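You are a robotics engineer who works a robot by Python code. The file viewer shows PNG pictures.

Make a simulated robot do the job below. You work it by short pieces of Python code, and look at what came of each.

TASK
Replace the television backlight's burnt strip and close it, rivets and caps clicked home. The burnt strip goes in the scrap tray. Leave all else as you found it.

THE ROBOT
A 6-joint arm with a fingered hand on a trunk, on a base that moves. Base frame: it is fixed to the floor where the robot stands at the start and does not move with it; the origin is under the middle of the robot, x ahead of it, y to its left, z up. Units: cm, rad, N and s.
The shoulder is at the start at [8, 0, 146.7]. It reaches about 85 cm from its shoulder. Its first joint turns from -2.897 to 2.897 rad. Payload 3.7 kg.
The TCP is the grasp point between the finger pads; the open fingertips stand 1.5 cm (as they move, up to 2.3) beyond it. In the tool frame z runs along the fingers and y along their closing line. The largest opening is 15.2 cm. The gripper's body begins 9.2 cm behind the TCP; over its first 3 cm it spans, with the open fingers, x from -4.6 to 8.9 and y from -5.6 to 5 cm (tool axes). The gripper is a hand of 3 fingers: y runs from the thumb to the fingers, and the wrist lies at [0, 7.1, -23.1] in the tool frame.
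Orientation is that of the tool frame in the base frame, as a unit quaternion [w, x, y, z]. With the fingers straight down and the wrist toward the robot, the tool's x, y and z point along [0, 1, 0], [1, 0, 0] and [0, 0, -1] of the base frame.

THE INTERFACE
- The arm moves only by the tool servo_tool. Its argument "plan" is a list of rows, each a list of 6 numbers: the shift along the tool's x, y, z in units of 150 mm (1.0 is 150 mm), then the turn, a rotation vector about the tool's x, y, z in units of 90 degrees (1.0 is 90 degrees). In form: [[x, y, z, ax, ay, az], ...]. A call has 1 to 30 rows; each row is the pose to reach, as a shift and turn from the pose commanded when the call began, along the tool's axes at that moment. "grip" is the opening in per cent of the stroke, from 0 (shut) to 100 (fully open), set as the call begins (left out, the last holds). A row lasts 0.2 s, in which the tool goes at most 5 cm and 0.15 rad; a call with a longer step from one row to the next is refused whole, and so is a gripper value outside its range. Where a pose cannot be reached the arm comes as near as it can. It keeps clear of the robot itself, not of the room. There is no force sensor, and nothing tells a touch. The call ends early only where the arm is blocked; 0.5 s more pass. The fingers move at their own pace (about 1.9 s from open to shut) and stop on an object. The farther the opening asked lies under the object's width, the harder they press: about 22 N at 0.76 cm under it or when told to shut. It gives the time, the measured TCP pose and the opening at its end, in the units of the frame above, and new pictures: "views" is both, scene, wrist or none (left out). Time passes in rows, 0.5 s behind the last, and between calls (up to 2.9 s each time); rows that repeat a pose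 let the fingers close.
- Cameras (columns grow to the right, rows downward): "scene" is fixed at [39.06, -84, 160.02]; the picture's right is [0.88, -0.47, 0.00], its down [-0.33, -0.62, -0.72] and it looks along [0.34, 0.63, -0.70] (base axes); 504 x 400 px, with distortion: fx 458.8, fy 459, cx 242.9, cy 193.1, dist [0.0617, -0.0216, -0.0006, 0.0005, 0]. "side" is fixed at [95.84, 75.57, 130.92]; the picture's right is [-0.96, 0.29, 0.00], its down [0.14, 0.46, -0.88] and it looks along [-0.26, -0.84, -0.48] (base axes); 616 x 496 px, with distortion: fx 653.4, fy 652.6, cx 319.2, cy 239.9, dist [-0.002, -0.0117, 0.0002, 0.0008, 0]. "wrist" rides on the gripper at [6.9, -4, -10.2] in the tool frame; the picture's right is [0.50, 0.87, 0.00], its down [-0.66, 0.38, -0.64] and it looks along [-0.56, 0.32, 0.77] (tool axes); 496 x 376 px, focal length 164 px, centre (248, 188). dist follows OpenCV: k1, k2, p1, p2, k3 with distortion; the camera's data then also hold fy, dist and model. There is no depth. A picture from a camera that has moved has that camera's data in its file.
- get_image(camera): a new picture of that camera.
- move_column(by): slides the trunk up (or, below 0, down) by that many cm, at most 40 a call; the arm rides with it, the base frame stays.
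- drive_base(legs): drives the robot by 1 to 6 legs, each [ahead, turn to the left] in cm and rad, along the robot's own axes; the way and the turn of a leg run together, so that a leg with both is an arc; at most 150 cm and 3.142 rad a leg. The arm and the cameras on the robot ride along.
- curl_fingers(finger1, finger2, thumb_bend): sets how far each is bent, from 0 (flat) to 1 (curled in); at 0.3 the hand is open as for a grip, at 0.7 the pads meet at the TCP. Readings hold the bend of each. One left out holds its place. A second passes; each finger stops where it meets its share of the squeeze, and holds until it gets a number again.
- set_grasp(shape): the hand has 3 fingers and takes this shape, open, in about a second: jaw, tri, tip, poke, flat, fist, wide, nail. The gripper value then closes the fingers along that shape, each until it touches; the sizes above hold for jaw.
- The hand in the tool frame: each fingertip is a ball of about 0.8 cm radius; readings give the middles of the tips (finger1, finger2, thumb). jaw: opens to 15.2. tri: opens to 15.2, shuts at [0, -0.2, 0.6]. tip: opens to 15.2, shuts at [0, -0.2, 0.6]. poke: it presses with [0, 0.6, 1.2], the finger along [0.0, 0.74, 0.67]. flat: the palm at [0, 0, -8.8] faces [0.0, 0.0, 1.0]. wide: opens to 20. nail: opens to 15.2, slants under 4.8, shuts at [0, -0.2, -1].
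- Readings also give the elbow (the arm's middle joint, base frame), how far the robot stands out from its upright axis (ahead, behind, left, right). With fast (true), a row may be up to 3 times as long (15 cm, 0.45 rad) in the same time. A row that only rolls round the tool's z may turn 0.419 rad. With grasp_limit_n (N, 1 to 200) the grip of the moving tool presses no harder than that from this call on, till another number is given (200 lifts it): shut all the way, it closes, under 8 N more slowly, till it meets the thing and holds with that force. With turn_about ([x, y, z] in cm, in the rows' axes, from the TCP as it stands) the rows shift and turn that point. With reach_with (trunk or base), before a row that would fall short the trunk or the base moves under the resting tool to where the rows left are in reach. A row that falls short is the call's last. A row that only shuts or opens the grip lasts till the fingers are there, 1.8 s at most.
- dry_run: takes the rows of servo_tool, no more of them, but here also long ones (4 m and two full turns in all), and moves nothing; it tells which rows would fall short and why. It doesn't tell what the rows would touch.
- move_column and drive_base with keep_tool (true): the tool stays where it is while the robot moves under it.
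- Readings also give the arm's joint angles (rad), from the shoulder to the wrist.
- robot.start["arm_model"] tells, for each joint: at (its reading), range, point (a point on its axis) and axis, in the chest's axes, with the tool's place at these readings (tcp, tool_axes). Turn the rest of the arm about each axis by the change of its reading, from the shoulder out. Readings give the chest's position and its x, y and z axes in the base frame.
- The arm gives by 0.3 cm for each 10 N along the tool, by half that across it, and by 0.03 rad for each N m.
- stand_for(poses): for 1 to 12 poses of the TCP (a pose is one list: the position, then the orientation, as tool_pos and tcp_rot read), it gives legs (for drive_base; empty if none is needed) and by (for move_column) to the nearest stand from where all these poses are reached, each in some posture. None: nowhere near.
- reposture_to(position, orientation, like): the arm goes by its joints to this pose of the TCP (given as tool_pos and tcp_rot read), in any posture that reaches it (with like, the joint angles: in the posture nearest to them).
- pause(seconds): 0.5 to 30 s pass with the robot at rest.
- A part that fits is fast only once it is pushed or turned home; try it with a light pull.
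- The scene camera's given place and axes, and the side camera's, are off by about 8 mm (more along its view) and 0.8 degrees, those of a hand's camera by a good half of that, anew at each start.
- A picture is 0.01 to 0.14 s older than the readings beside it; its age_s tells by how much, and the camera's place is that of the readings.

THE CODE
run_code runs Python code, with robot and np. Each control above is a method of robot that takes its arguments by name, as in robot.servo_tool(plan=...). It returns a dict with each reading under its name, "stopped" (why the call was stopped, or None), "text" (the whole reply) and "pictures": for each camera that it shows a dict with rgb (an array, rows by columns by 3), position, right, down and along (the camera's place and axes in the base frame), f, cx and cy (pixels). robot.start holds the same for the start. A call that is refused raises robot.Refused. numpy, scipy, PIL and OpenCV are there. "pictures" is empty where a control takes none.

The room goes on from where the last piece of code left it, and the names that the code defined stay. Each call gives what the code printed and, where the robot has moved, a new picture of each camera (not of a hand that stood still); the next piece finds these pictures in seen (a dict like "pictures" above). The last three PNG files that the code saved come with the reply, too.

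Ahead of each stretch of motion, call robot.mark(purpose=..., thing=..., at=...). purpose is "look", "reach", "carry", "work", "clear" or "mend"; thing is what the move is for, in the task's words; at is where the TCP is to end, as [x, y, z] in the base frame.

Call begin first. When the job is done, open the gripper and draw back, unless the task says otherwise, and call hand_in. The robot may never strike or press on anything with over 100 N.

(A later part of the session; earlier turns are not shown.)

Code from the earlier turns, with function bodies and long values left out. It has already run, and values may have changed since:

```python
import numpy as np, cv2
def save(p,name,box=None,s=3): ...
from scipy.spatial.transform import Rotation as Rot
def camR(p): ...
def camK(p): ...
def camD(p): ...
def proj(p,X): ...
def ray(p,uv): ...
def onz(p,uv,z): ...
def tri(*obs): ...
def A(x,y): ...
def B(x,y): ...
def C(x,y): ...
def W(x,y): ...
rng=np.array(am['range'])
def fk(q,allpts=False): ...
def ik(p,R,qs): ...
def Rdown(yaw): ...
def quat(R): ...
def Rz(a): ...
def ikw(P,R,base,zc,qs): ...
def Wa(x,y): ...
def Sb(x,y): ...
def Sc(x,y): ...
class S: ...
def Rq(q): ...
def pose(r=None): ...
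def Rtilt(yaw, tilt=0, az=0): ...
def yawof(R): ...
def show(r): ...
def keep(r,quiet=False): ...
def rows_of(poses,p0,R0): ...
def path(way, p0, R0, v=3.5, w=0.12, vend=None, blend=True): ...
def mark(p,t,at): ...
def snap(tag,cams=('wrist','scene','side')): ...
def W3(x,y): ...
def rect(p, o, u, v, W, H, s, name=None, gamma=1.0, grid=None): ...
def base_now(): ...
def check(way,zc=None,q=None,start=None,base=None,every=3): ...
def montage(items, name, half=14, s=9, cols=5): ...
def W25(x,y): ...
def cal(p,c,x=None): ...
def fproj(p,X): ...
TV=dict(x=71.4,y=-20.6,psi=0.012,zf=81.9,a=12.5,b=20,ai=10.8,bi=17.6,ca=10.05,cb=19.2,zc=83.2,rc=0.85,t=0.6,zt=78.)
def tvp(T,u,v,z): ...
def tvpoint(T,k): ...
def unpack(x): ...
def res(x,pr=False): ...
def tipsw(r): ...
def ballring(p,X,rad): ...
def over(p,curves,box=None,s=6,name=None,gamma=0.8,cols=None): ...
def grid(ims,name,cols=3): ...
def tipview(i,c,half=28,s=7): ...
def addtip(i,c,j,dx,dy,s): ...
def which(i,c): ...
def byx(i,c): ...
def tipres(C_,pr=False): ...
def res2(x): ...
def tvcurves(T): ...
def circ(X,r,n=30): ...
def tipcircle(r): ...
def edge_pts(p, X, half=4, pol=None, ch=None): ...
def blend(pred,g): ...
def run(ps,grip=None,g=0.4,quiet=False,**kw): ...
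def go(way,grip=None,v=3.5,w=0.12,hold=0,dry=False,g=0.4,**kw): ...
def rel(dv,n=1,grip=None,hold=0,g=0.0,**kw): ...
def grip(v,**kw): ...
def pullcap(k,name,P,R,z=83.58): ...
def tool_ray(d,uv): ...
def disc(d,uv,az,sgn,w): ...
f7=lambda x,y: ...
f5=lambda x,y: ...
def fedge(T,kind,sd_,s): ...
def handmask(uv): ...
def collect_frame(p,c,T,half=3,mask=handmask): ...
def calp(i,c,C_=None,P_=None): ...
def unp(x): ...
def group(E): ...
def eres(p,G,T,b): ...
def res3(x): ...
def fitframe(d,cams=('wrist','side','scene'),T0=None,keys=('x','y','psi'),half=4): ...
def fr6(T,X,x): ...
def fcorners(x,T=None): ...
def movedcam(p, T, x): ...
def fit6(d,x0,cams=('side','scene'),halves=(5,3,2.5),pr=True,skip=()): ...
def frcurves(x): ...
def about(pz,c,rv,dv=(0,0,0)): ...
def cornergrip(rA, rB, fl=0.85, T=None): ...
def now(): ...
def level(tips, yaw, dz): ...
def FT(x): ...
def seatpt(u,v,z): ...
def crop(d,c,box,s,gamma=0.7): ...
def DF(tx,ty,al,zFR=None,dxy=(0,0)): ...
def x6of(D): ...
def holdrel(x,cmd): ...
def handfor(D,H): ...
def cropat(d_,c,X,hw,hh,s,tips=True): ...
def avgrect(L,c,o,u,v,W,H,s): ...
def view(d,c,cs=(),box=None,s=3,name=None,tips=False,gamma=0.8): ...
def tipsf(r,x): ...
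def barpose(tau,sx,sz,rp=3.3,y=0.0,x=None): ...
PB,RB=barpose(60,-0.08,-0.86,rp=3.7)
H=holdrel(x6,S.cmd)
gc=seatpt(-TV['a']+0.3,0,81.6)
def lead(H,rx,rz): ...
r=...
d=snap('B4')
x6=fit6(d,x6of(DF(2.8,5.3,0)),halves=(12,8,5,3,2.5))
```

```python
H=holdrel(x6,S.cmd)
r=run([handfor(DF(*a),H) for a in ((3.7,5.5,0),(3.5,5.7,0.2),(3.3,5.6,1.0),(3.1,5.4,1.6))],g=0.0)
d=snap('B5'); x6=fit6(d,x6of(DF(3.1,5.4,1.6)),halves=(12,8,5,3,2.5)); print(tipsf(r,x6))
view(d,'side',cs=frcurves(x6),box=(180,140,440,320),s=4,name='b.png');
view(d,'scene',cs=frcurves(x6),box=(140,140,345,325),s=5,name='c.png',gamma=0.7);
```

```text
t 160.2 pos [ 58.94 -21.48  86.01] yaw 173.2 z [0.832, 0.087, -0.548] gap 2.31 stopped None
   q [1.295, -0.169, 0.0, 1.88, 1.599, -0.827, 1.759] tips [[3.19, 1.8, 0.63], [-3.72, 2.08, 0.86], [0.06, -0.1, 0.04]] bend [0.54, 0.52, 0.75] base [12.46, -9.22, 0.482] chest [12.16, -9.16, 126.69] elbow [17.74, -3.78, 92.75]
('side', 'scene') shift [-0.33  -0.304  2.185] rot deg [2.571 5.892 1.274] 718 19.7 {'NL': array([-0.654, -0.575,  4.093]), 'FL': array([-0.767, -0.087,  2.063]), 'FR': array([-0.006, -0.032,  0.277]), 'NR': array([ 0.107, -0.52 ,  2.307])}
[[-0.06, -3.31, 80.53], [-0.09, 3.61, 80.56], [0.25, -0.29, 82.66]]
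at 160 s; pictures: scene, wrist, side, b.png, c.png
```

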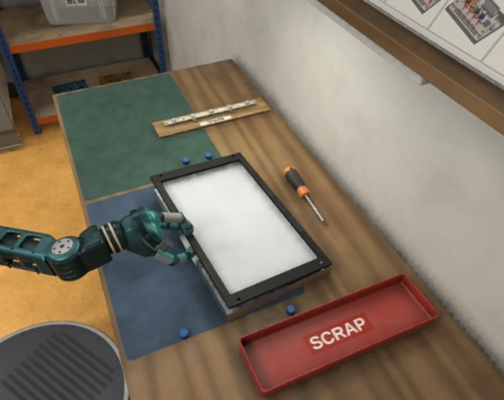

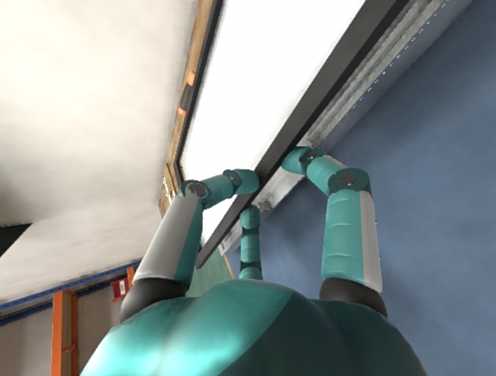

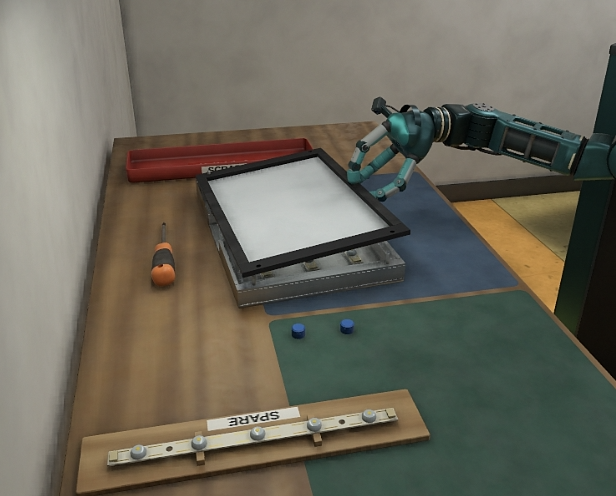

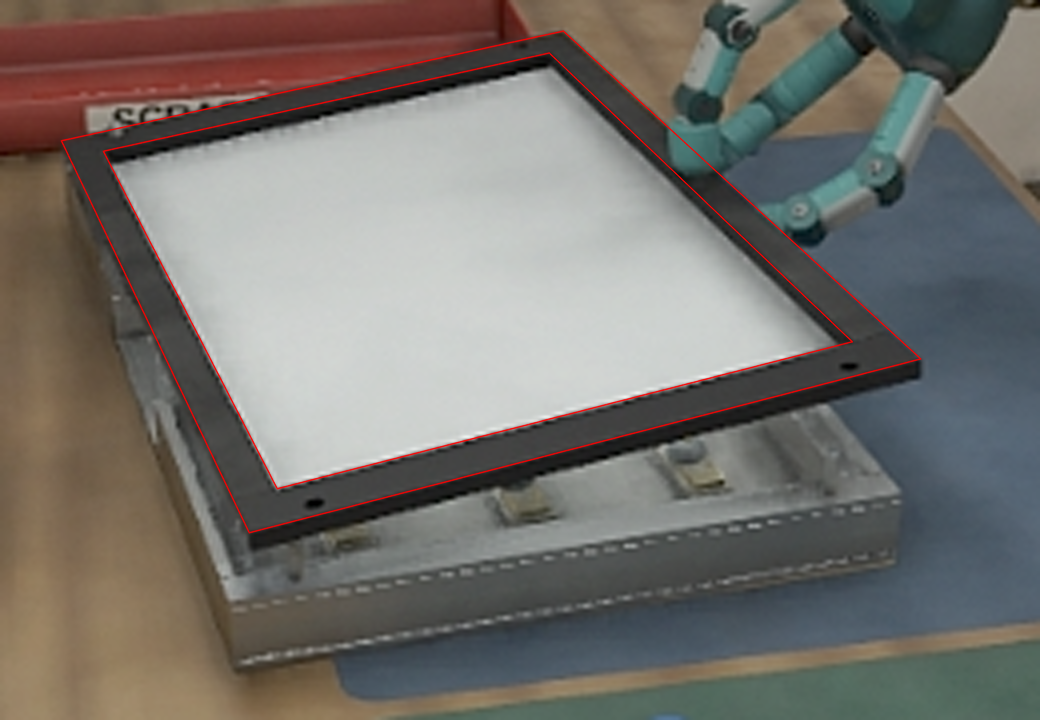

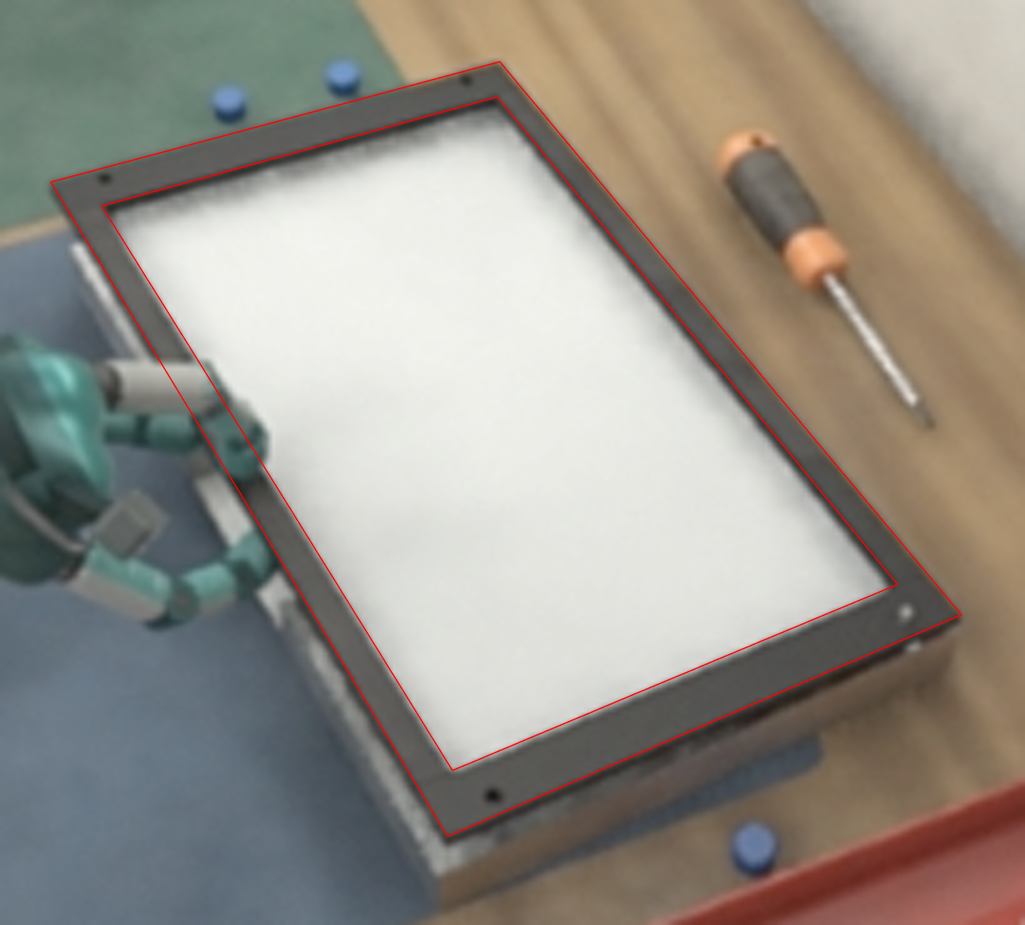

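```python
H=holdrel(x6,S.cmd)
print('lead',np.degrees((Rot.from_matrix(H[1])*Rot.from_matrix(RB).inv()).as_rotvec()))
ld=(Rot.from_matrix(H[1])*Rot.from_matrix(RB).inv()).as_rotvec(); ld[1]=0
def Hs(f): return about(H,gc,-f*ld)
ps=[handfor(DF(2.35,4.7,1.4,zFR=0.28),Hs(0.25))]
for s_,f in ((0.3,0.55),(0.6,0.8)):
    ps.append(handfor(DF(2.35*(1-s_),4.5*(1-s_),1.4,zFR=0.28+1.57*s_),Hs(f)))
r=run(ps,g=0.0)
d=snap('B6'); x6=fit6(d,x6of(DF(1.0,2.0,1.4,zFR=1.2)),halves=(12,8,5,3,2.5)); print(tipsf(r,x6))
view(d,'side',cs=frcurves(x6),box=(180,140,440,320),s=4,name='b.png');
```

```text
lead [ 3.852 -2.14   0.794]
t 161.3 pos [ 58.77 -21.36  84.88] yaw 178.3 z [0.869, 0.042, -0.493] gap 2.42 stopped None
   q [1.293, -0.194, 0.0, 1.798, 1.785, -0.841, 1.487] tips [[3.34, 1.85, 0.66], [-3.61, 2.11, 0.72], [0.06, -0.1, 0.04]] bend [0.54, 0.52, 0.77] base [12.46, -9.22, 0.482] chest [12.15, -9.15, 126.69] elbow [17.27, -3.32, 92.57]
('side', 'scene') shift [-0.495 -0.255  1.753] rot deg [1.071 2.059 1.335] 730 28.1 {'NL': array([-0.924, -0.502,  2.478]), 'FL': array([-0.945, -0.031,  1.769]), 'FR': array([-0.066, -0.008,  1.027]), 'NR': array([-0.044, -0.479,  1.737])}
[[-0.01, -3.49, 80.7], [-0.08, 3.46, 80.55], [0.34, -0.24, 82.77]]
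at 161 s; pictures: scene, wrist, side, b.png
```

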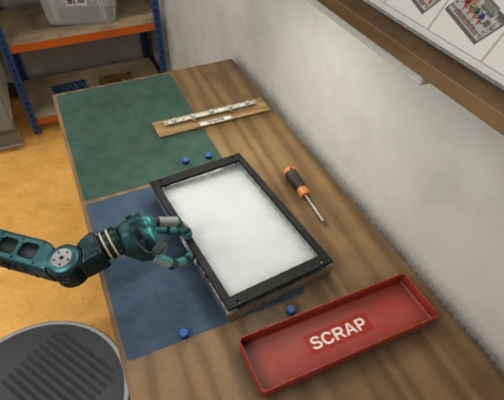

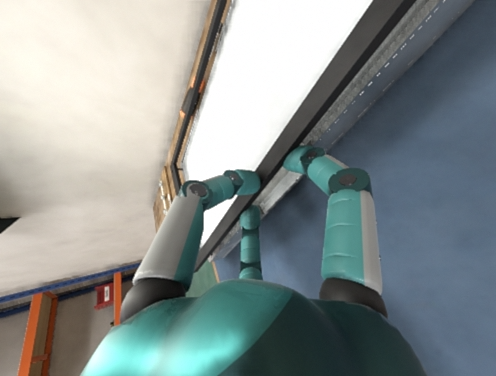

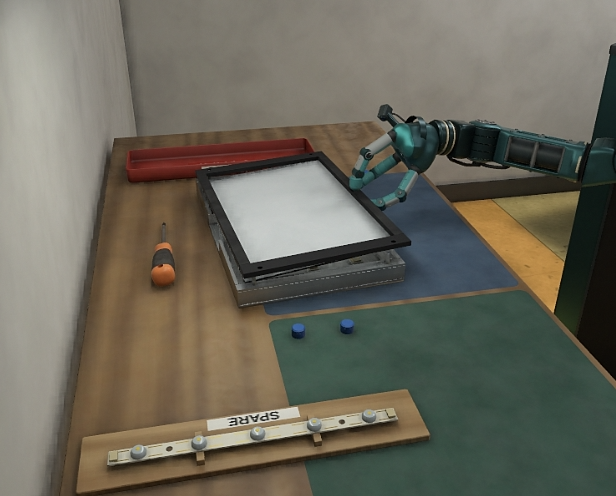

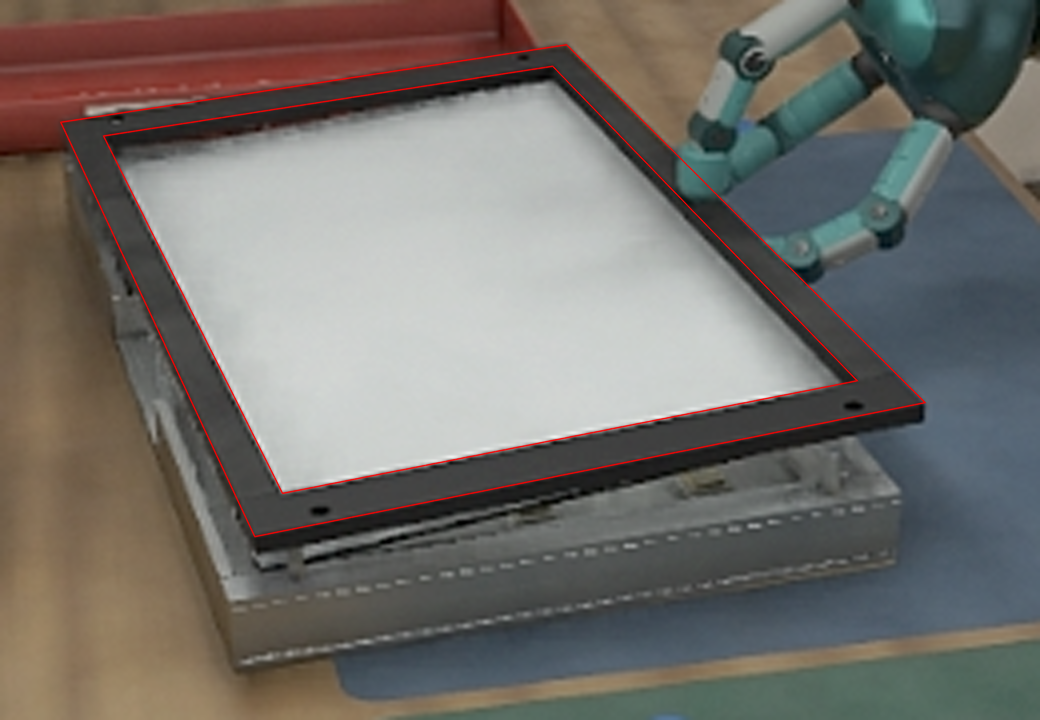

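```python
H=holdrel(x6,S.cmd)
ld=(Rot.from_matrix(H[1])*Rot.from_matrix(RB).inv()).as_rotvec(); print(np.degrees(ld)); ld[1]=0; ld[2]=0
ps=[handfor(DF(0.5,1.0,1.35,zFR=1.39,dxy=(-0.02,0)),Hs(0.5)),handfor(DF(0,0,1.35,zFR=1.72,dxy=(-0.02,0)),Hs(1)),handfor(DF(0,-0.5,1.35,zFR=1.82,dxy=(-0.04,0)),Hs(1))]
r=run(ps,g=0.0)
d=snap('B7'); x6=fit6(d,x6of(DF(0,0,1.35,zFR=1.75)),halves=(12,8,5,3,2.5)); print(tipsf(r,x6))
if x6[2]>1.68:
    H=holdrel(x6,S.cmd); P,R=S.cmd
    r=run([(P+[-0.3,0,0],R),(P+[-0.8,0,0],R)],g=0.0)
    d=snap('B8'); x6=fit6(d,x6+[-0.8,0,0,0,0,0],halves=(12,8,5,3,2.5)); print(tipsf(r,x6))
view(d,'side',cs=frcurves(x6),box=(180,140,440,320),s=4,name='b.png');
```

```text
[ 0.603 -2.384  0.271]
t 163.0 pos [ 58.79 -21.27  84.19] yaw 180.9 z [0.89, 0.031, -0.455] gap 2.44 stopped None
   q [1.293, -0.194, 0.0, 1.738, 1.888, -0.871, 1.349] tips [[3.34, 1.85, 0.66], [-3.5, 2.01, 0.72], [-0.01, -0.02, 0.11]] bend [0.54, 0.53, 0.76] base [12.46, -9.22, 0.482] chest [12.12, -9.25, 126.84] elbow [17.27, -3.32, 92.57]
('side', 'scene') shift [-0.475 -0.256  1.723] rot deg [ 0.045 -0.023  1.402] 723 23.7 {'NL': array([-0.939, -0.509,  1.733]), 'FL': array([-0.948, -0.021,  1.742]), 'FR': array([-0.011, -0.003,  1.712]), 'NR': array([-0.002, -0.491,  1.704])}
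[[0.04, -3.42, 80.5], [0.02, 3.42, 80.38], [0.4, -0.08, 82.44]]
t 163.8 pos [ 58.11 -21.33  84.2 ] yaw 181.2 z [0.889, 0.031, -0.457] gap 2.46 stopped None
   q [1.319, -0.209, 0.0, 1.752, 1.885, -0.897, 1.354] tips [[3.33, 1.87, 0.75], [-3.5, 2.01, 0.72], [0.01, 0.0, 0.12]] bend [0.54, 0.53, 0.75] base [12.46, -9.22, 0.482] chest [12.16, -9.26, 126.84] elbow [16.8, -2.94, 92.86]
('side', 'scene') shift [-1.221 -0.378  1.722] rot deg [0.047 0.042 1.059] 715 18.0 {'NL': array([-1.573, -0.568,  1.745]), 'FL': array([-1.579, -0.199,  1.731]), 'FR': array([-0.87 , -0.188,  1.699]), 'NR': array([-0.864, -0.557,  1.713])}
[[0.2, -3.42, 80.45], [0.07, 3.41, 80.37], [0.47, -0.11, 82.41]]
at 164 s; pictures: scene, wrist, side, b.png
```

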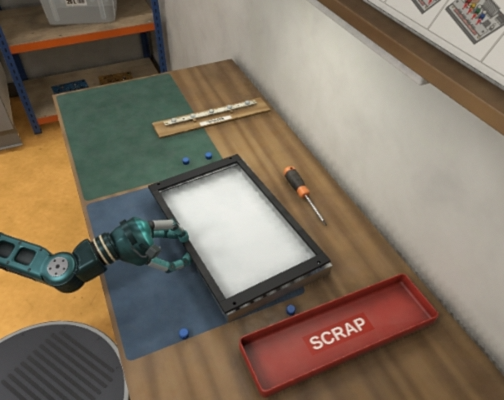

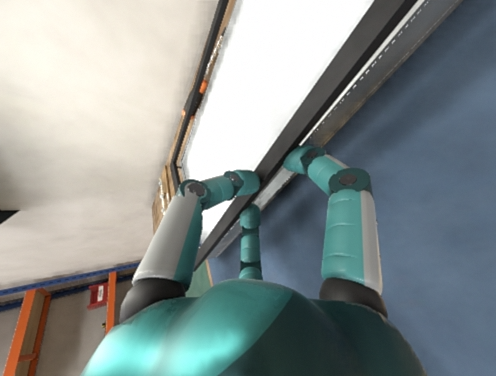

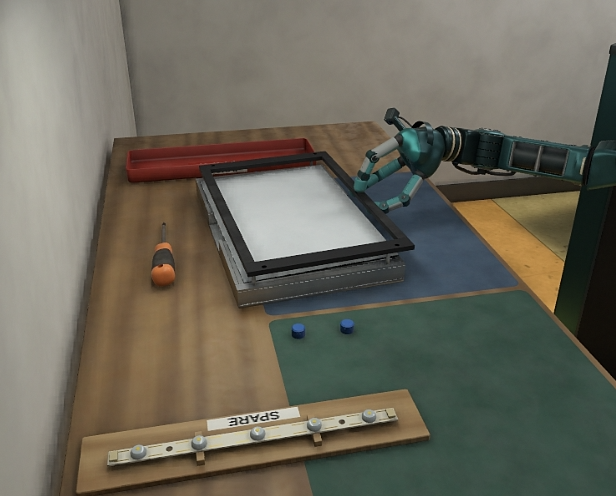

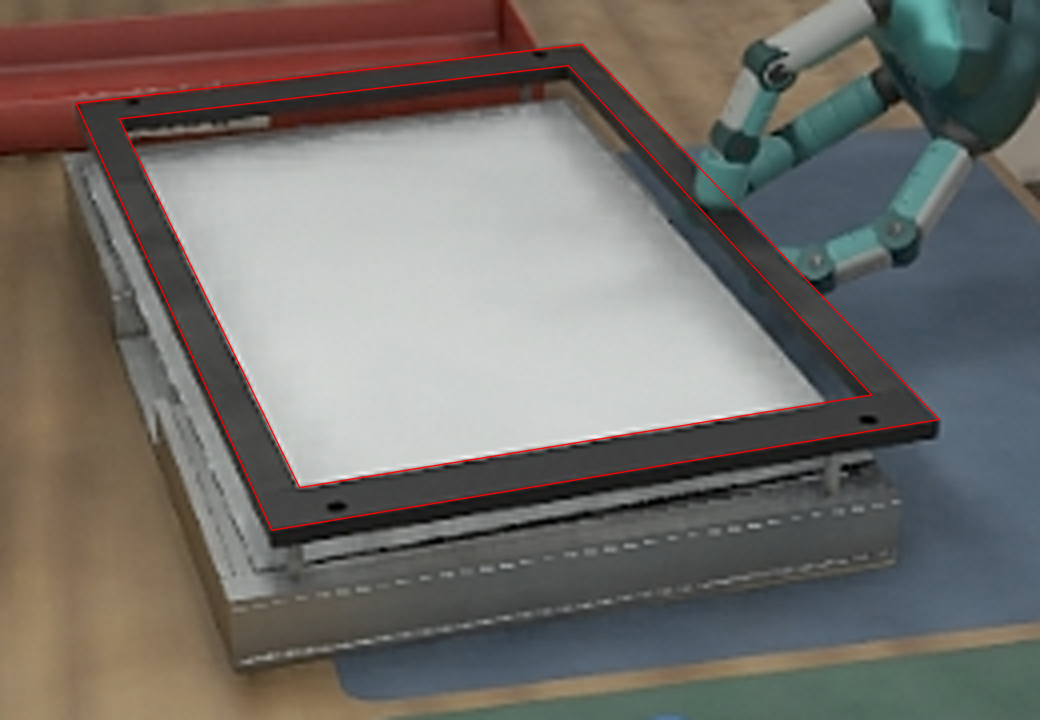

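```python
view(d,'wrist',box=(170,40,420,290),s=5,name='a.png',tips=True,gamma=0.7)
view(d,'side',box=(300,170,430,290),s=8,name='b.png',gamma=0.6,tips=True)
view(d,'scene',box=(140,150,345,325),s=5,name='c.png',gamma=0.7);
```

```text
at 164 s; pictures: a.png, b.png, c.png
```

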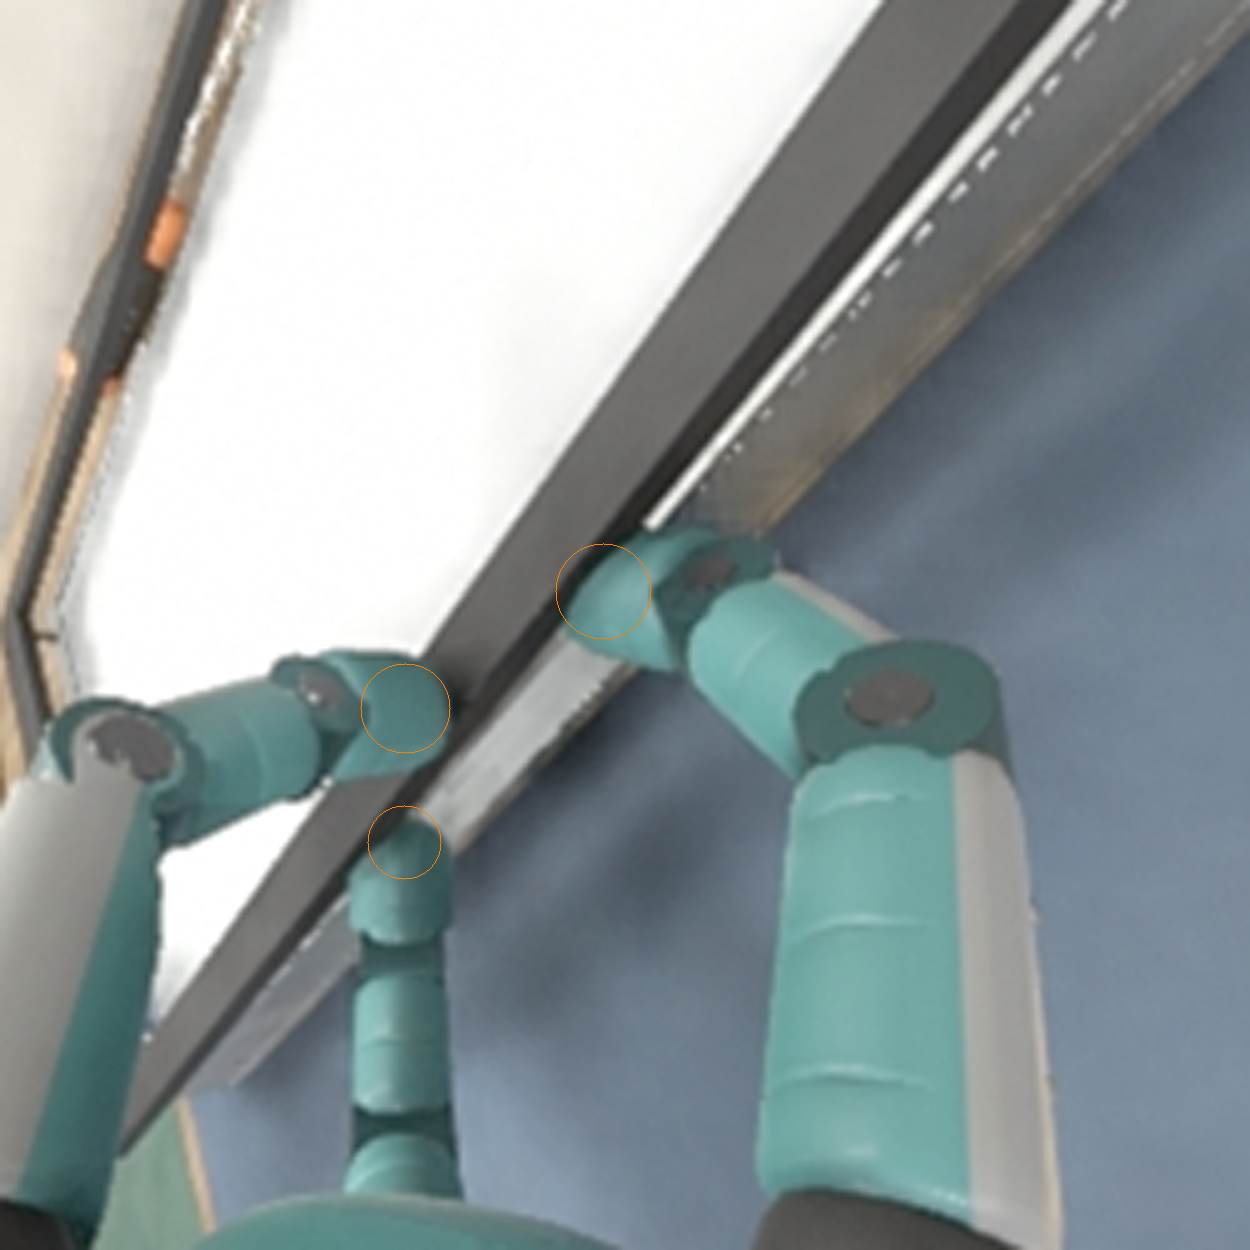

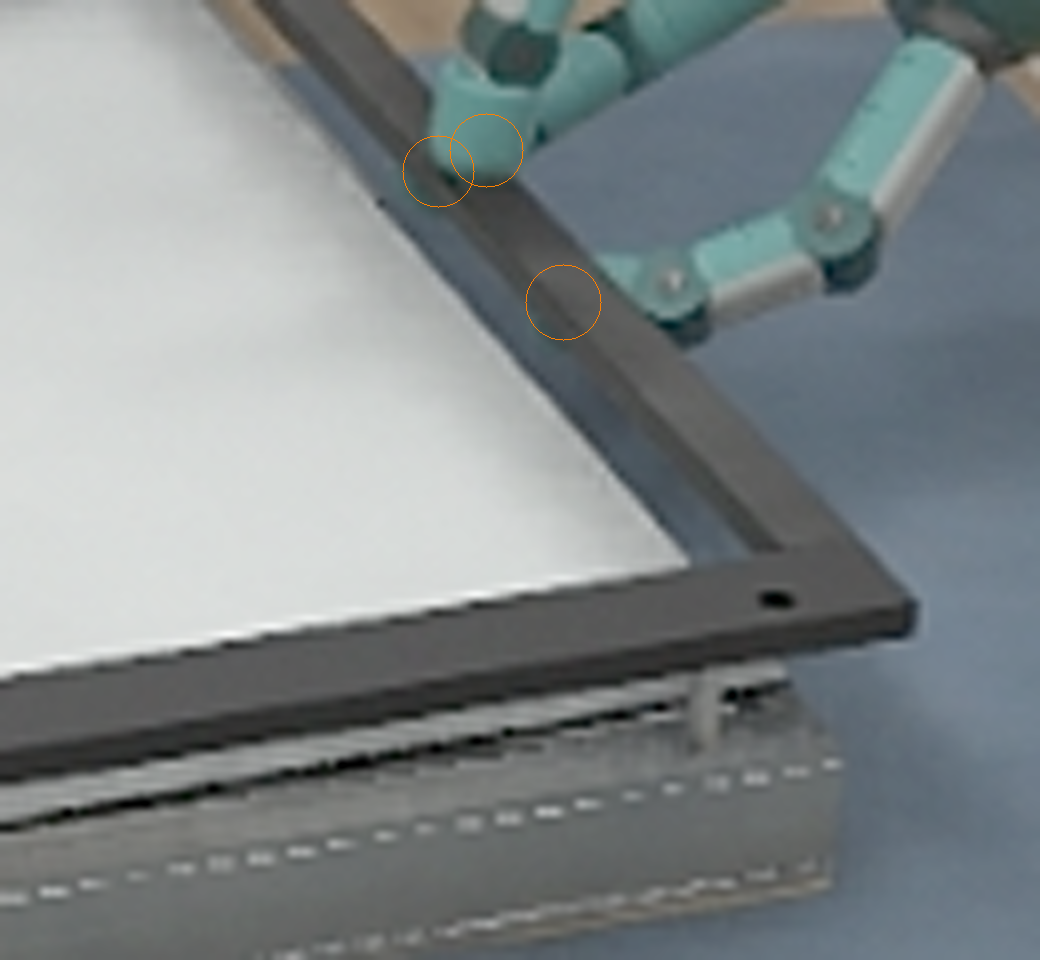

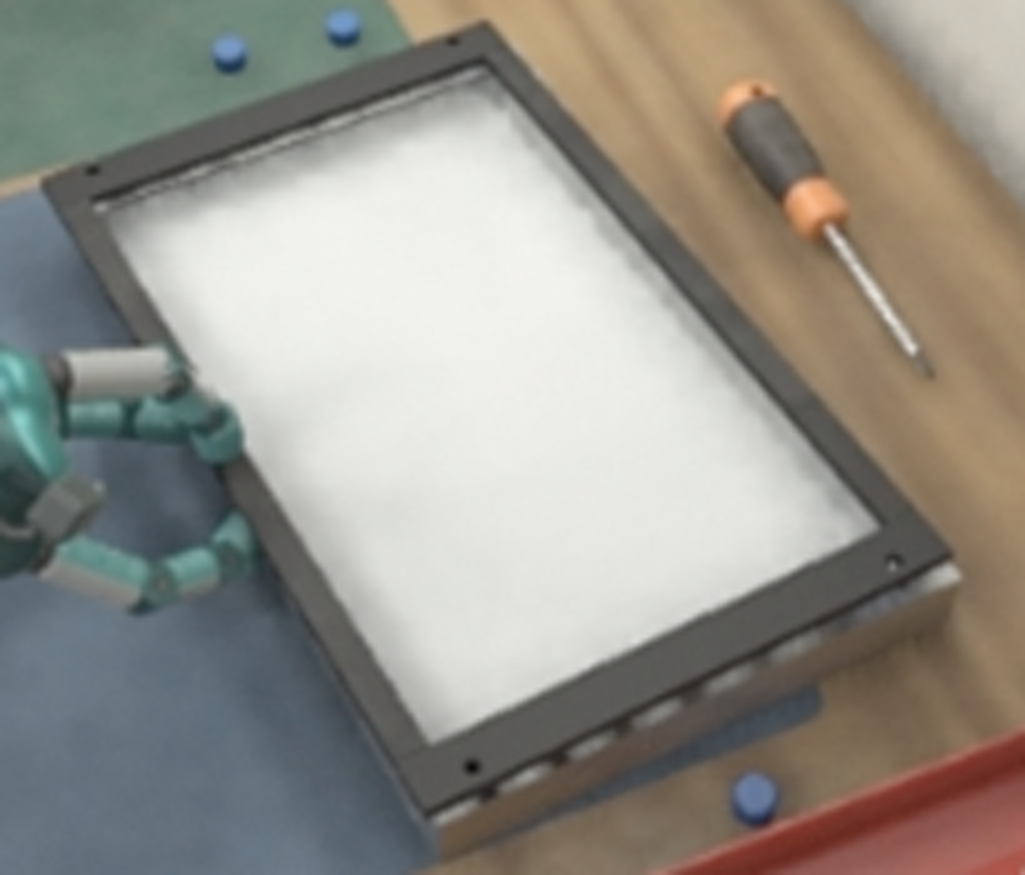

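```python
def sandway(yB=-15.0):
    W=[]
    far=np.array([82.3,-20.7,81.1]); L=21.3
    for th in (0,10,20,30,40,50,60,68):
        t=np.radians(th); tau=60-th*0.55
        W.append((far+np.array([-L*np.cos(t),0,L*np.sin(t)+0.3]),Rtilt(180,tau,0)))
    W.append((np.array([74,-20.7,106.]),Rtilt(180,15,0)))
    W.append((np.array([68,-19,108.]),Rtilt(180,10,0)))
    W.append((np.array([54,yB,108.]),Rtilt(180,10,0)))
    far=np.array([57.5,yB,78.2]); L=22
    for th in (80,70,60,50,40,30,20,10,0):
        t=np.radians(th); tau=60-th*0.6
        W.append((far+np.array([-L*np.cos(t),0,L*np.sin(t)+0.3]),Rtilt(180,tau,0)))
    W.append((W[-1][0]+[-4,0,0],W[-1][1]))
    return W
def iksweep(W,b,zc,q0,sub=3):
    q=q0.copy(); out=[]; worst=0; marg=9
    prev=None
    for P,R in W:
        pts=[(P,R)]
        if prev is not None:
            rv=(Rot.from_matrix(prev[1]).inv()*Rot.from_matrix(R)).as_rotvec()
            pts=[(prev[0]+(P-prev[0])*k/sub,prev[1]@Rot.from_rotvec(rv*k/sub).as_matrix()) for k in range(1,sub+1)]
        for p_,r_ in pts:
            q,e=ikw(p_,r_,b,zc,q); worst=max(worst,e)
            m=np.minimum(q-rng[:,0],rng[:,1]-q); m[2]=9; marg=min(marg,m.min())
        out.append(q.copy()); prev=(P,R)
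    return worst,marg,np.array(out)
qn=np.array(S.r['joint angles'] if 'joint angles' in S.r else S.r['joint_angles'])
W=sandway()
for bx,by in ((12.5,10),(12.5,16),(6,8),(0,2),(4,4)):
    for h in (0.3,-0.2,-0.7,-1.2):
        s=''
        for zc in (127,134,141):
            w_,m_,o_=iksweep(W,(bx,by,h),zc,qn,sub=2)
            s+=' | z%d err %.1f marg %.2f'%(zc,w_,m_)
        print(bx,by,h,s)
```

```text
12.5 10 0.3  | z127 err 2.5 marg 0.00 | z134 err 0.2 marg 0.00 | z141 err 4.2 marg 0.11
12.5 10 -0.2  | z127 err 3.7 marg 0.00 | z134 err 1.6 marg 0.00 | z141 err 2.6 marg 0.07
12.5 10 -0.7  | z127 err 4.0 marg 0.00 | z134 err 1.6 marg 0.00 | z141 err 1.7 marg 0.06
12.5 10 -1.2  | z127 err 3.1 marg 0.00 | z134 err 0.0 marg 0.00 | z141 err 1.9 marg 0.07
12.5 16 0.3  | z127 err 0.4 marg 0.00 | z134 err 2.4 marg 0.08 | z141 err 6.8 marg 0.19
12.5 16 -0.2  | z127 err 1.9 marg 0.00 | z134 err 0.5 marg 0.01 | z141 err 5.0 marg 0.14
12.5 16 -0.7  | z127 err 2.3 marg 0.00 | z134 err 0.0 marg 0.01 | z141 err 3.9 marg 0.12
12.5 16 -1.2  | z127 err 1.4 marg 0.00 | z134 err 0.0 marg 0.09 | z141 err 3.9 marg 0.16
6 8 0.3  | z127 err 0.0 marg 0.00 | z134 err 0.5 marg 0.16 | z141 err 5.1 marg 0.20
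6 8 -0.2  | z127 err 1.2 marg 0.00 | z134 err 0.0 marg 0.12 | z141 err 3.6 marg 0.16
6 8 -0.7  | z127 err 1.2 marg 0.00 | z134 err 0.0 marg 0.08 | z141 err 3.0 marg 0.16
6 8 -1.2  | z127 err 0.3 marg 0.00 | z134 err 0.0 marg 0.06 | z141 err 3.5 marg 0.13
0 2 0.3  | z127 err 0.0 marg 0.05 | z134 err 0.4 marg 0.12 | z141 err 18.6 marg 0.00
0 2 -0.2  | z127 err 0.1 marg 0.00 | z134 err 0.0 marg 0.06 | z141 err 3.9 marg 0.13
0 2 -0.7  | z127 err 1.0 marg 0.00 | z134 err 0.0 marg 0.01 | z141 err 3.7 marg 0.07
0 2 -1.2  | z127 err 1.4 marg 0.00 | z134 err 24.7 marg 0.00 | z141 err 20.7 marg 0.00
4 4 0.3  | z127 err 0.0 marg 0.00 | z134 err 0.0 marg 0.14 | z141 err 4.3 marg 0.20
4 4 -0.2  | z127 err 1.2 marg 0.00 | z134 err 0.0 marg 0.08 | z141 err 3.0 marg 0.17
4 4 -0.7  | z127 err 1.3 marg 0.00 | z134 err 0.0 marg 0.03 | z141 err 2.6 marg 0.10
4 4 -1.2  | z127 err 1.2 marg 0.00 | z134 err 0.0 marg 0.01 | z141 err 3.3 marg 0.06
at 164 s; pictures: none, as the robot has not moved
```

```python
def emul(W,b,zc):
    (cx,cy,ch),cz=base_now()
    Rz_=Rot.from_euler('z',ch-b[2]).as_matrix()
    return [(Rz_@(P-np.array([b[0],b[1],zc]))+np.array([cx,cy,cz]),Rz_@R) for P,R in W]
def rowsrel(W,start=None):
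    P0,R0=start or S.cmd
    return [list(np.r_[R0.T@(P-P0)/15.0,Rot.from_matrix(R0.T@R).as_rotvec()/(np.pi/2)]) for P,R in W]
def dry(W):
    return robot.dry_run(plan=[[float(v) for v in r_] for r_ in rowsrel(W)])['text']
for b,zc in (((12.5,10,-1.2),134),((12.5,16,-0.7),134),((12.5,16,-0.2),135),((12.5,13,-0.7),136),((6,8,-0.2),134),((4,4,0.0),134)):
    t=dry(emul(W,b,zc)); print(b,zc,t.split('\nfingertips')[0][:400])
    w_,m_,o_=iksweep(W,b,zc,qn,sub=2); print('   first',o_[0].round(2),'last',o_[-2].round(2))
def bestdown(P,b,yaws=range(170,330,10),zcs=(112,120,128,136),tilt=0,az=0):
    ok={}
    for zc in zcs:
        l=[]
        for y in yaws:
            q,e=ikw(np.array(P,float),Rtilt(y,tilt,az),b,zc,np.array([0.3,0.5,0,1.8,0.3,-1.7,2.5]))
            if e<0.02: l.append(y)
        ok[zc]=(l[0],l[-1]) if l else None
    return ok
for b in ((12.5,13,-0.6),(12.5,-9.2,-0.2)):
    print(b)
    for P in ((65,-11.6,79.6),(65,-29.6,79.6),(71.4,-11.6,79.6),(71.4,-29.6,79.6),(78,-11.6,79.6),(78,-29.6,79.6),(78,-20.6,79.6)):
        print('  ',P,bestdown(P,b))
print('spare',bestdown((86.5,24.85,79.8),(12.5,13,0.15)),bestdown((83.5,25.1,79.8),(12.5,13,0.15)))
```

```text
(12.5, 10, -1.2) 134 would fall short: row 1, 2, 3, 4, 5, 6, 7, 8, 9, 10, 11, 12, 13, 14, 15, 16, 17, 18 (row 1: the arm would meet the robot's body; short by 38.0 cm and 0.925 rad; another posture of the arm reaches the last pose; with reach_with the robot looks for a place from which the rows are in reach)
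   first [-0.39  0.19  0.    0.94  2.13 -1.    0.89] last [ 0.56 -0.19  0.    1.25  1.63 -1.82  1.08]
(12.5, 16, -0.7) 134 every row is in reach
   first [ 0.33  0.41  0.    0.58  2.03 -1.24  0.86] last [ 1.12  0.07  0.    0.97  1.6  -1.87  1.06]
(12.5, 16, -0.2) 135 would fall short: row 1 (row 1: the arm is stretched; short by 1.5 cm and 0.035 rad; another posture of the arm reaches the last pose; with reach_with the robot looks for a place from which the rows are in reach)
   first [ 0.91  0.58  0.    0.24  2.02 -1.35  0.72] last [ 1.65  0.27  0.    0.63  1.54 -1.89  0.91]
(12.5, 13, -0.7) 136 would fall short: row 21 (row 21: joint 5 at its end (1 is at the shoulder); short by 0.5 cm and 0.0 rad; another posture of the arm reaches the last pose; with reach_with the robot looks for a place from which the rows are in reach)
   first [ 0.29  0.37  0.    0.56  2.09 -1.24  0.78] last [ 1.15  0.03  0.    0.92  1.55 -1.9   0.97]
(6, 8, -0.2) 134 every row is in reach
   first [ 0.65  0.36  0.    0.66  2.15 -1.09  0.82] last [ 1.46 -0.09  0.    1.16  1.68 -1.73  1.08]
(4, 4, 0.0) 134 every row is in reach
   first [ 0.77  0.34  0.    0.71  2.21 -1.02  0.79] last [ 1.57 -0.16  0.    1.22  1.72 -1.66  1.07]
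(12.5, 13, -0.6)
   (65, -11.6, 79.6) {112: (170, 230), 120: (170, 250), 128: (170, 280), 136: (170, 240)}
   (65, -29.6, 79.6) {112: (170, 220), 120: (170, 210), 128: (170, 180), 136: None}
   (71.4, -11.6, 79.6) {112: (170, 280), 120: (170, 260), 128: (170, 230), 136: (170, 190)}
   (71.4, -29.6, 79.6) {112: (170, 190), 120: None, 128: None, 136: None}
   (78, -11.6, 79.6) {112: (170, 220), 120: (170, 210), 128: None, 136: None}
   (78, -29.6, 79.6) {112: None, 120: None, 128: None, 136: None}
   (78, -20.6, 79.6) {112: (170, 180), 120: None, 128: None, 136: None}
(12.5, -9.2, -0.2)
   (65, -11.6, 79.6) {112: (190, 230), 120: (190, 260), 128: (190, 280), 136: (190, 320)}
   (65, -29.6, 79.6) {112: (170, 220), 120: (170, 250), 128: (170, 280), 136: (170, 260)}
   (71.4, -11.6, 79.6) {112: (190, 250), 120: (190, 280), 128: (190, 300), 136: (190, 260)}
   (71.4, -29.6, 79.6) {112: (170, 250), 120: (170, 270), 128: (170, 250), 136: (170, 210)}
   (78, -11.6, 79.6) {112: (190, 280), 120: (190, 270), 128: (190, 240), 136: (190, 190)}
   (78, -29.6, 79.6) {112: (170, 240), 120: (170, 220), 128: (170, 190), 136: None}
   (78, -20.6, 79.6) {112: (180, 260), 120: (180, 250), 128: (180, 220), 136: None}
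spare {112: (200, 200), 120: None, 128: None, 136: None} {112: (200, 240), 120: (200, 220), 128: None, 136: None}
at 164 s; pictures: scene, wrist, side
```

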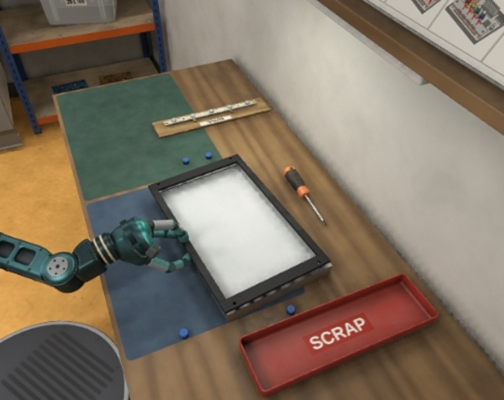

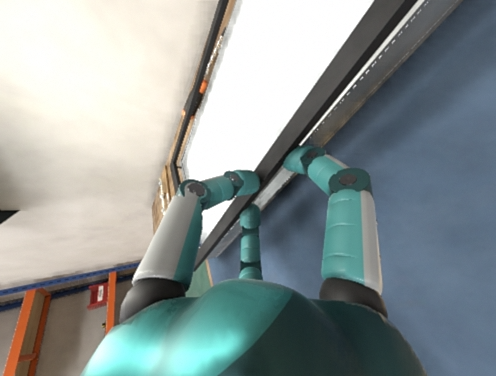

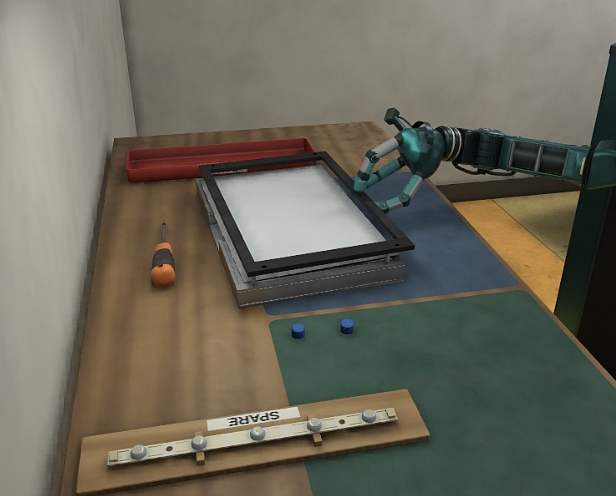

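```python
for h in (-0.75,-0.9,-1.05):
  for L_ in (14,17,20):
    b=(12.46-L_*np.cos(h),-9.22-L_*np.sin(h),h)
    s=''
    for zc in (131,134,137):
        t=dry(emul(W,b,zc)); w_,m_,o_=iksweep(W,b,zc,qn,sub=2)
        s+=' | z%d %s e%.1f m%.2f'%(zc,'OK' if t.startswith('every') else t[18:75].split('\n')[0],w_,m_)
    print(np.round(b,2),s)
Ppre=(np.array([55.5,-20.8,82.5]),Rtilt(180,58,0))
for h in (0.3,0,-0.3,-0.6,-0.9):
    print(h,[dry(emul([Ppre],(12.46,-9.22,h),zc))[:90].split('\n')[0] for zc in (127,134)])
```

```text
[ 2.22  0.32 -0.75]  | z131 row 11, 17, 18, 19, 20, 21 (row 11: joint 6 at its end (1 e1.1 m0.00 | z134 row 17, 18, 19, 20, 21 (row 17: the arm would meet the ro e0.5 m0.00 | z137 row 16, 17, 18, 19, 20, 21 (row 16: the arm would meet th e0.0 m0.00
[ 0.02  2.37 -0.75]  | z131 row 18, 19, 20, 21 (row 18: the arm would meet the robot' e0.1 m0.00 | z134 row 18, 19, 20, 21 (row 18: the arm would meet the robot' e0.0 m0.02 | z137 row 1, 18, 19, 20, 21 (row 1: the arm is stretched; short e1.0 m0.04
[-2.17  4.41 -0.75]  | z131 row 9 (row 9: the arm is stretched; short by 0.3 cm and 0 e24.5 m0.00 | z134 row 1, 9 (row 1: the arm is stretched; short by 0.7 cm an e23.1 m0.00 | z137 row 1, 8, 9 (row 1: the arm is stretched; short by 4.3 cm e21.6 m0.00
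[ 3.76  1.75 -0.9 ]  | z131 row 1, 2, 3, 4, 5, 6, 7, 8, 9, 10, 11, 12, 13, 14, 15, 16 e1.0 m0.00 | z134 row 1, 2, 3, 4, 5, 6, 7, 8, 9, 10, 11, 12, 13, 14, 15, 16 e0.3 m0.00 | z137 row 1, 2, 3, 4, 5, 6, 7, 8, 9, 10, 11, 12, 13, 14, 15, 16 e0.0 m0.01
[ 1.89  4.1  -0.9 ]  | z131 row 1, 2, 3, 4, 5, 6, 7, 8, 9, 10, 11, 12, 13, 14, 15, 16 e0.0 m0.00 | z134 row 1, 2, 3, 4, 5, 6, 7, 8, 9, 10, 11, 12, 13, 14, 15, 16 e0.0 m0.03 | z137 row 1, 17, 18, 19, 20, 21 (row 1: the arm is stretched; s e0.8 m0.05
[ 0.03  6.45 -0.9 ]  | z131 OK e0.0 m0.04 | z134 OK e0.2 m0.06 | z137 row 1 (row 1: the arm is stretched; short by 3.8 cm and 0 e21.6 m0.00
[ 5.49  2.92 -1.05]  | z131 row 1, 2, 3, 4, 5, 6, 7, 8, 9, 10, 11, 12, 13, 14, 15, 16 e0.9 m0.00 | z134 row 1, 2, 3, 4, 5, 6, 7, 8, 9, 10, 11, 12, 13, 14, 15, 16 e0.1 m0.00 | z137 row 1, 2, 3, 4, 5, 6, 7, 8, 9, 10, 11, 12, 13, 14, 15, 16 e0.0 m0.02
[ 4.    5.53 -1.05]  | z131 row 1, 2, 3, 4, 5, 6, 7, 8, 9, 10, 11, 12, 13, 14, 15, 16 e0.0 m0.01 | z134 row 1, 2, 3, 4, 5, 6, 7, 8, 9, 10, 11, 12, 13, 14, 15, 16 e0.0 m0.03 | z137 row 1, 2, 3, 4, 5, 6, 7, 8, 9, 10, 11, 12, 13, 14, 15, 16 e0.5 m0.06
[ 2.51  8.13 -1.05]  | z131 row 1, 2, 3, 4, 5, 6, 7, 8, 9, 10, 11, 12, 13, 14, 15, 16 e0.0 m0.05 | z134 row 1, 2, 3, 4, 5, 6, 7, 8, 9, 10, 11, 12, 13, 14, 15, 16 e0.0 m0.08 | z137 row 1, 2, 3, 4, 5, 6, 7, 8, 9, 10, 11, 12, 13, 14, 15, 16 e1.9 m0.10
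0.3 ['every row is in reach', 'every row is in reach']
0 ['every row is in reach', 'every row is in reach']
-0.3 ["would fall short: row 1 (row 1: the arm would meet the robot's body; short by 10.6 cm and ", "would fall short: row 1 (row 1: the arm would meet the robot's body; short by 5.8 cm and 0"]
-0.6 ["would fall short: row 1 (row 1: the arm would meet the robot's body; short by 22.0 cm and ", "would fall short: row 1 (row 1: the arm would meet the robot's body; short by 21.2 cm and "]
-0.9 ["would fall short: row 1 (row 1: the arm would meet the robot's body; short by 26.3 cm and ", "would fall short: row 1 (row 1: the arm would meet the robot's body; short by 26.5 cm and "]
at 164 s; pictures: scene, wrist, side
```

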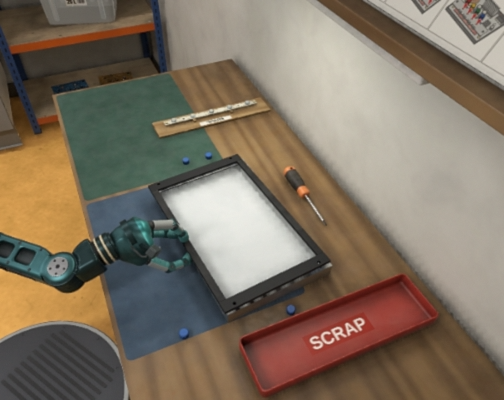

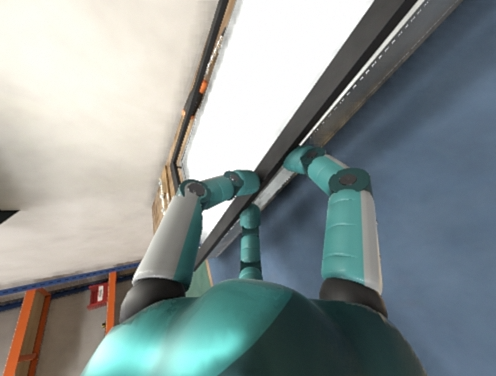

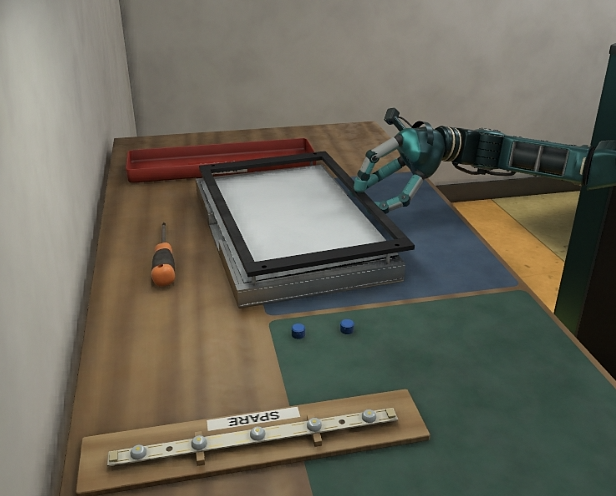

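```python
P,R=S.cmd
mark('clear','frame',P+[-3.5,0,-0.3])
r=keep(robot.curl_fingers(thumb_bend=0.5),quiet=True)
r=run([(P+[-0.1,0,-0.45],R),(P+[-1.2,0,-0.6],R),(P+[-3.5,0,-0.3],R)],g=0.0)
d=snap('relB'); x6=fit6(d,x6,halves=(8,5,3,2.5))
view(d,'side',cs=frcurves(x6),box=(180,140,440,320),s=4,name='b.png');
view(d,'wrist',box=(150,0,450,290),s=4,name='a.png',gamma=0.7);
```

```text
t 166.0 pos [ 54.31 -21.22  83.84] yaw 181.2 z [0.888, 0.027, -0.46] gap 5.57 stopped None
   q [1.452, -0.272, 0.0, 1.791, 1.864, -1.028, 1.374] tips [[2.95, 1.74, 0.63], [-3.06, 1.86, 0.56], [0.04, -4.62, 0.51]] bend [0.56, 0.56, 0.5] base [12.46, -9.22, 0.482] chest [12.09, -9.05, 126.88] elbow [16.08, -0.71, 92.84]
('side', 'scene') shift [-1.252 -0.373  1.727] rot deg [0.048 0.05  1.067] 724 11.3 {'NL': array([-1.606, -0.565,  1.752]), 'FL': array([-1.612, -0.193,  1.735]), 'FR': array([-0.898, -0.182,  1.702]), 'NR': array([-0.892, -0.553,  1.719])}
at 166 s; pictures: scene, wrist, side, b.png, a.png
```

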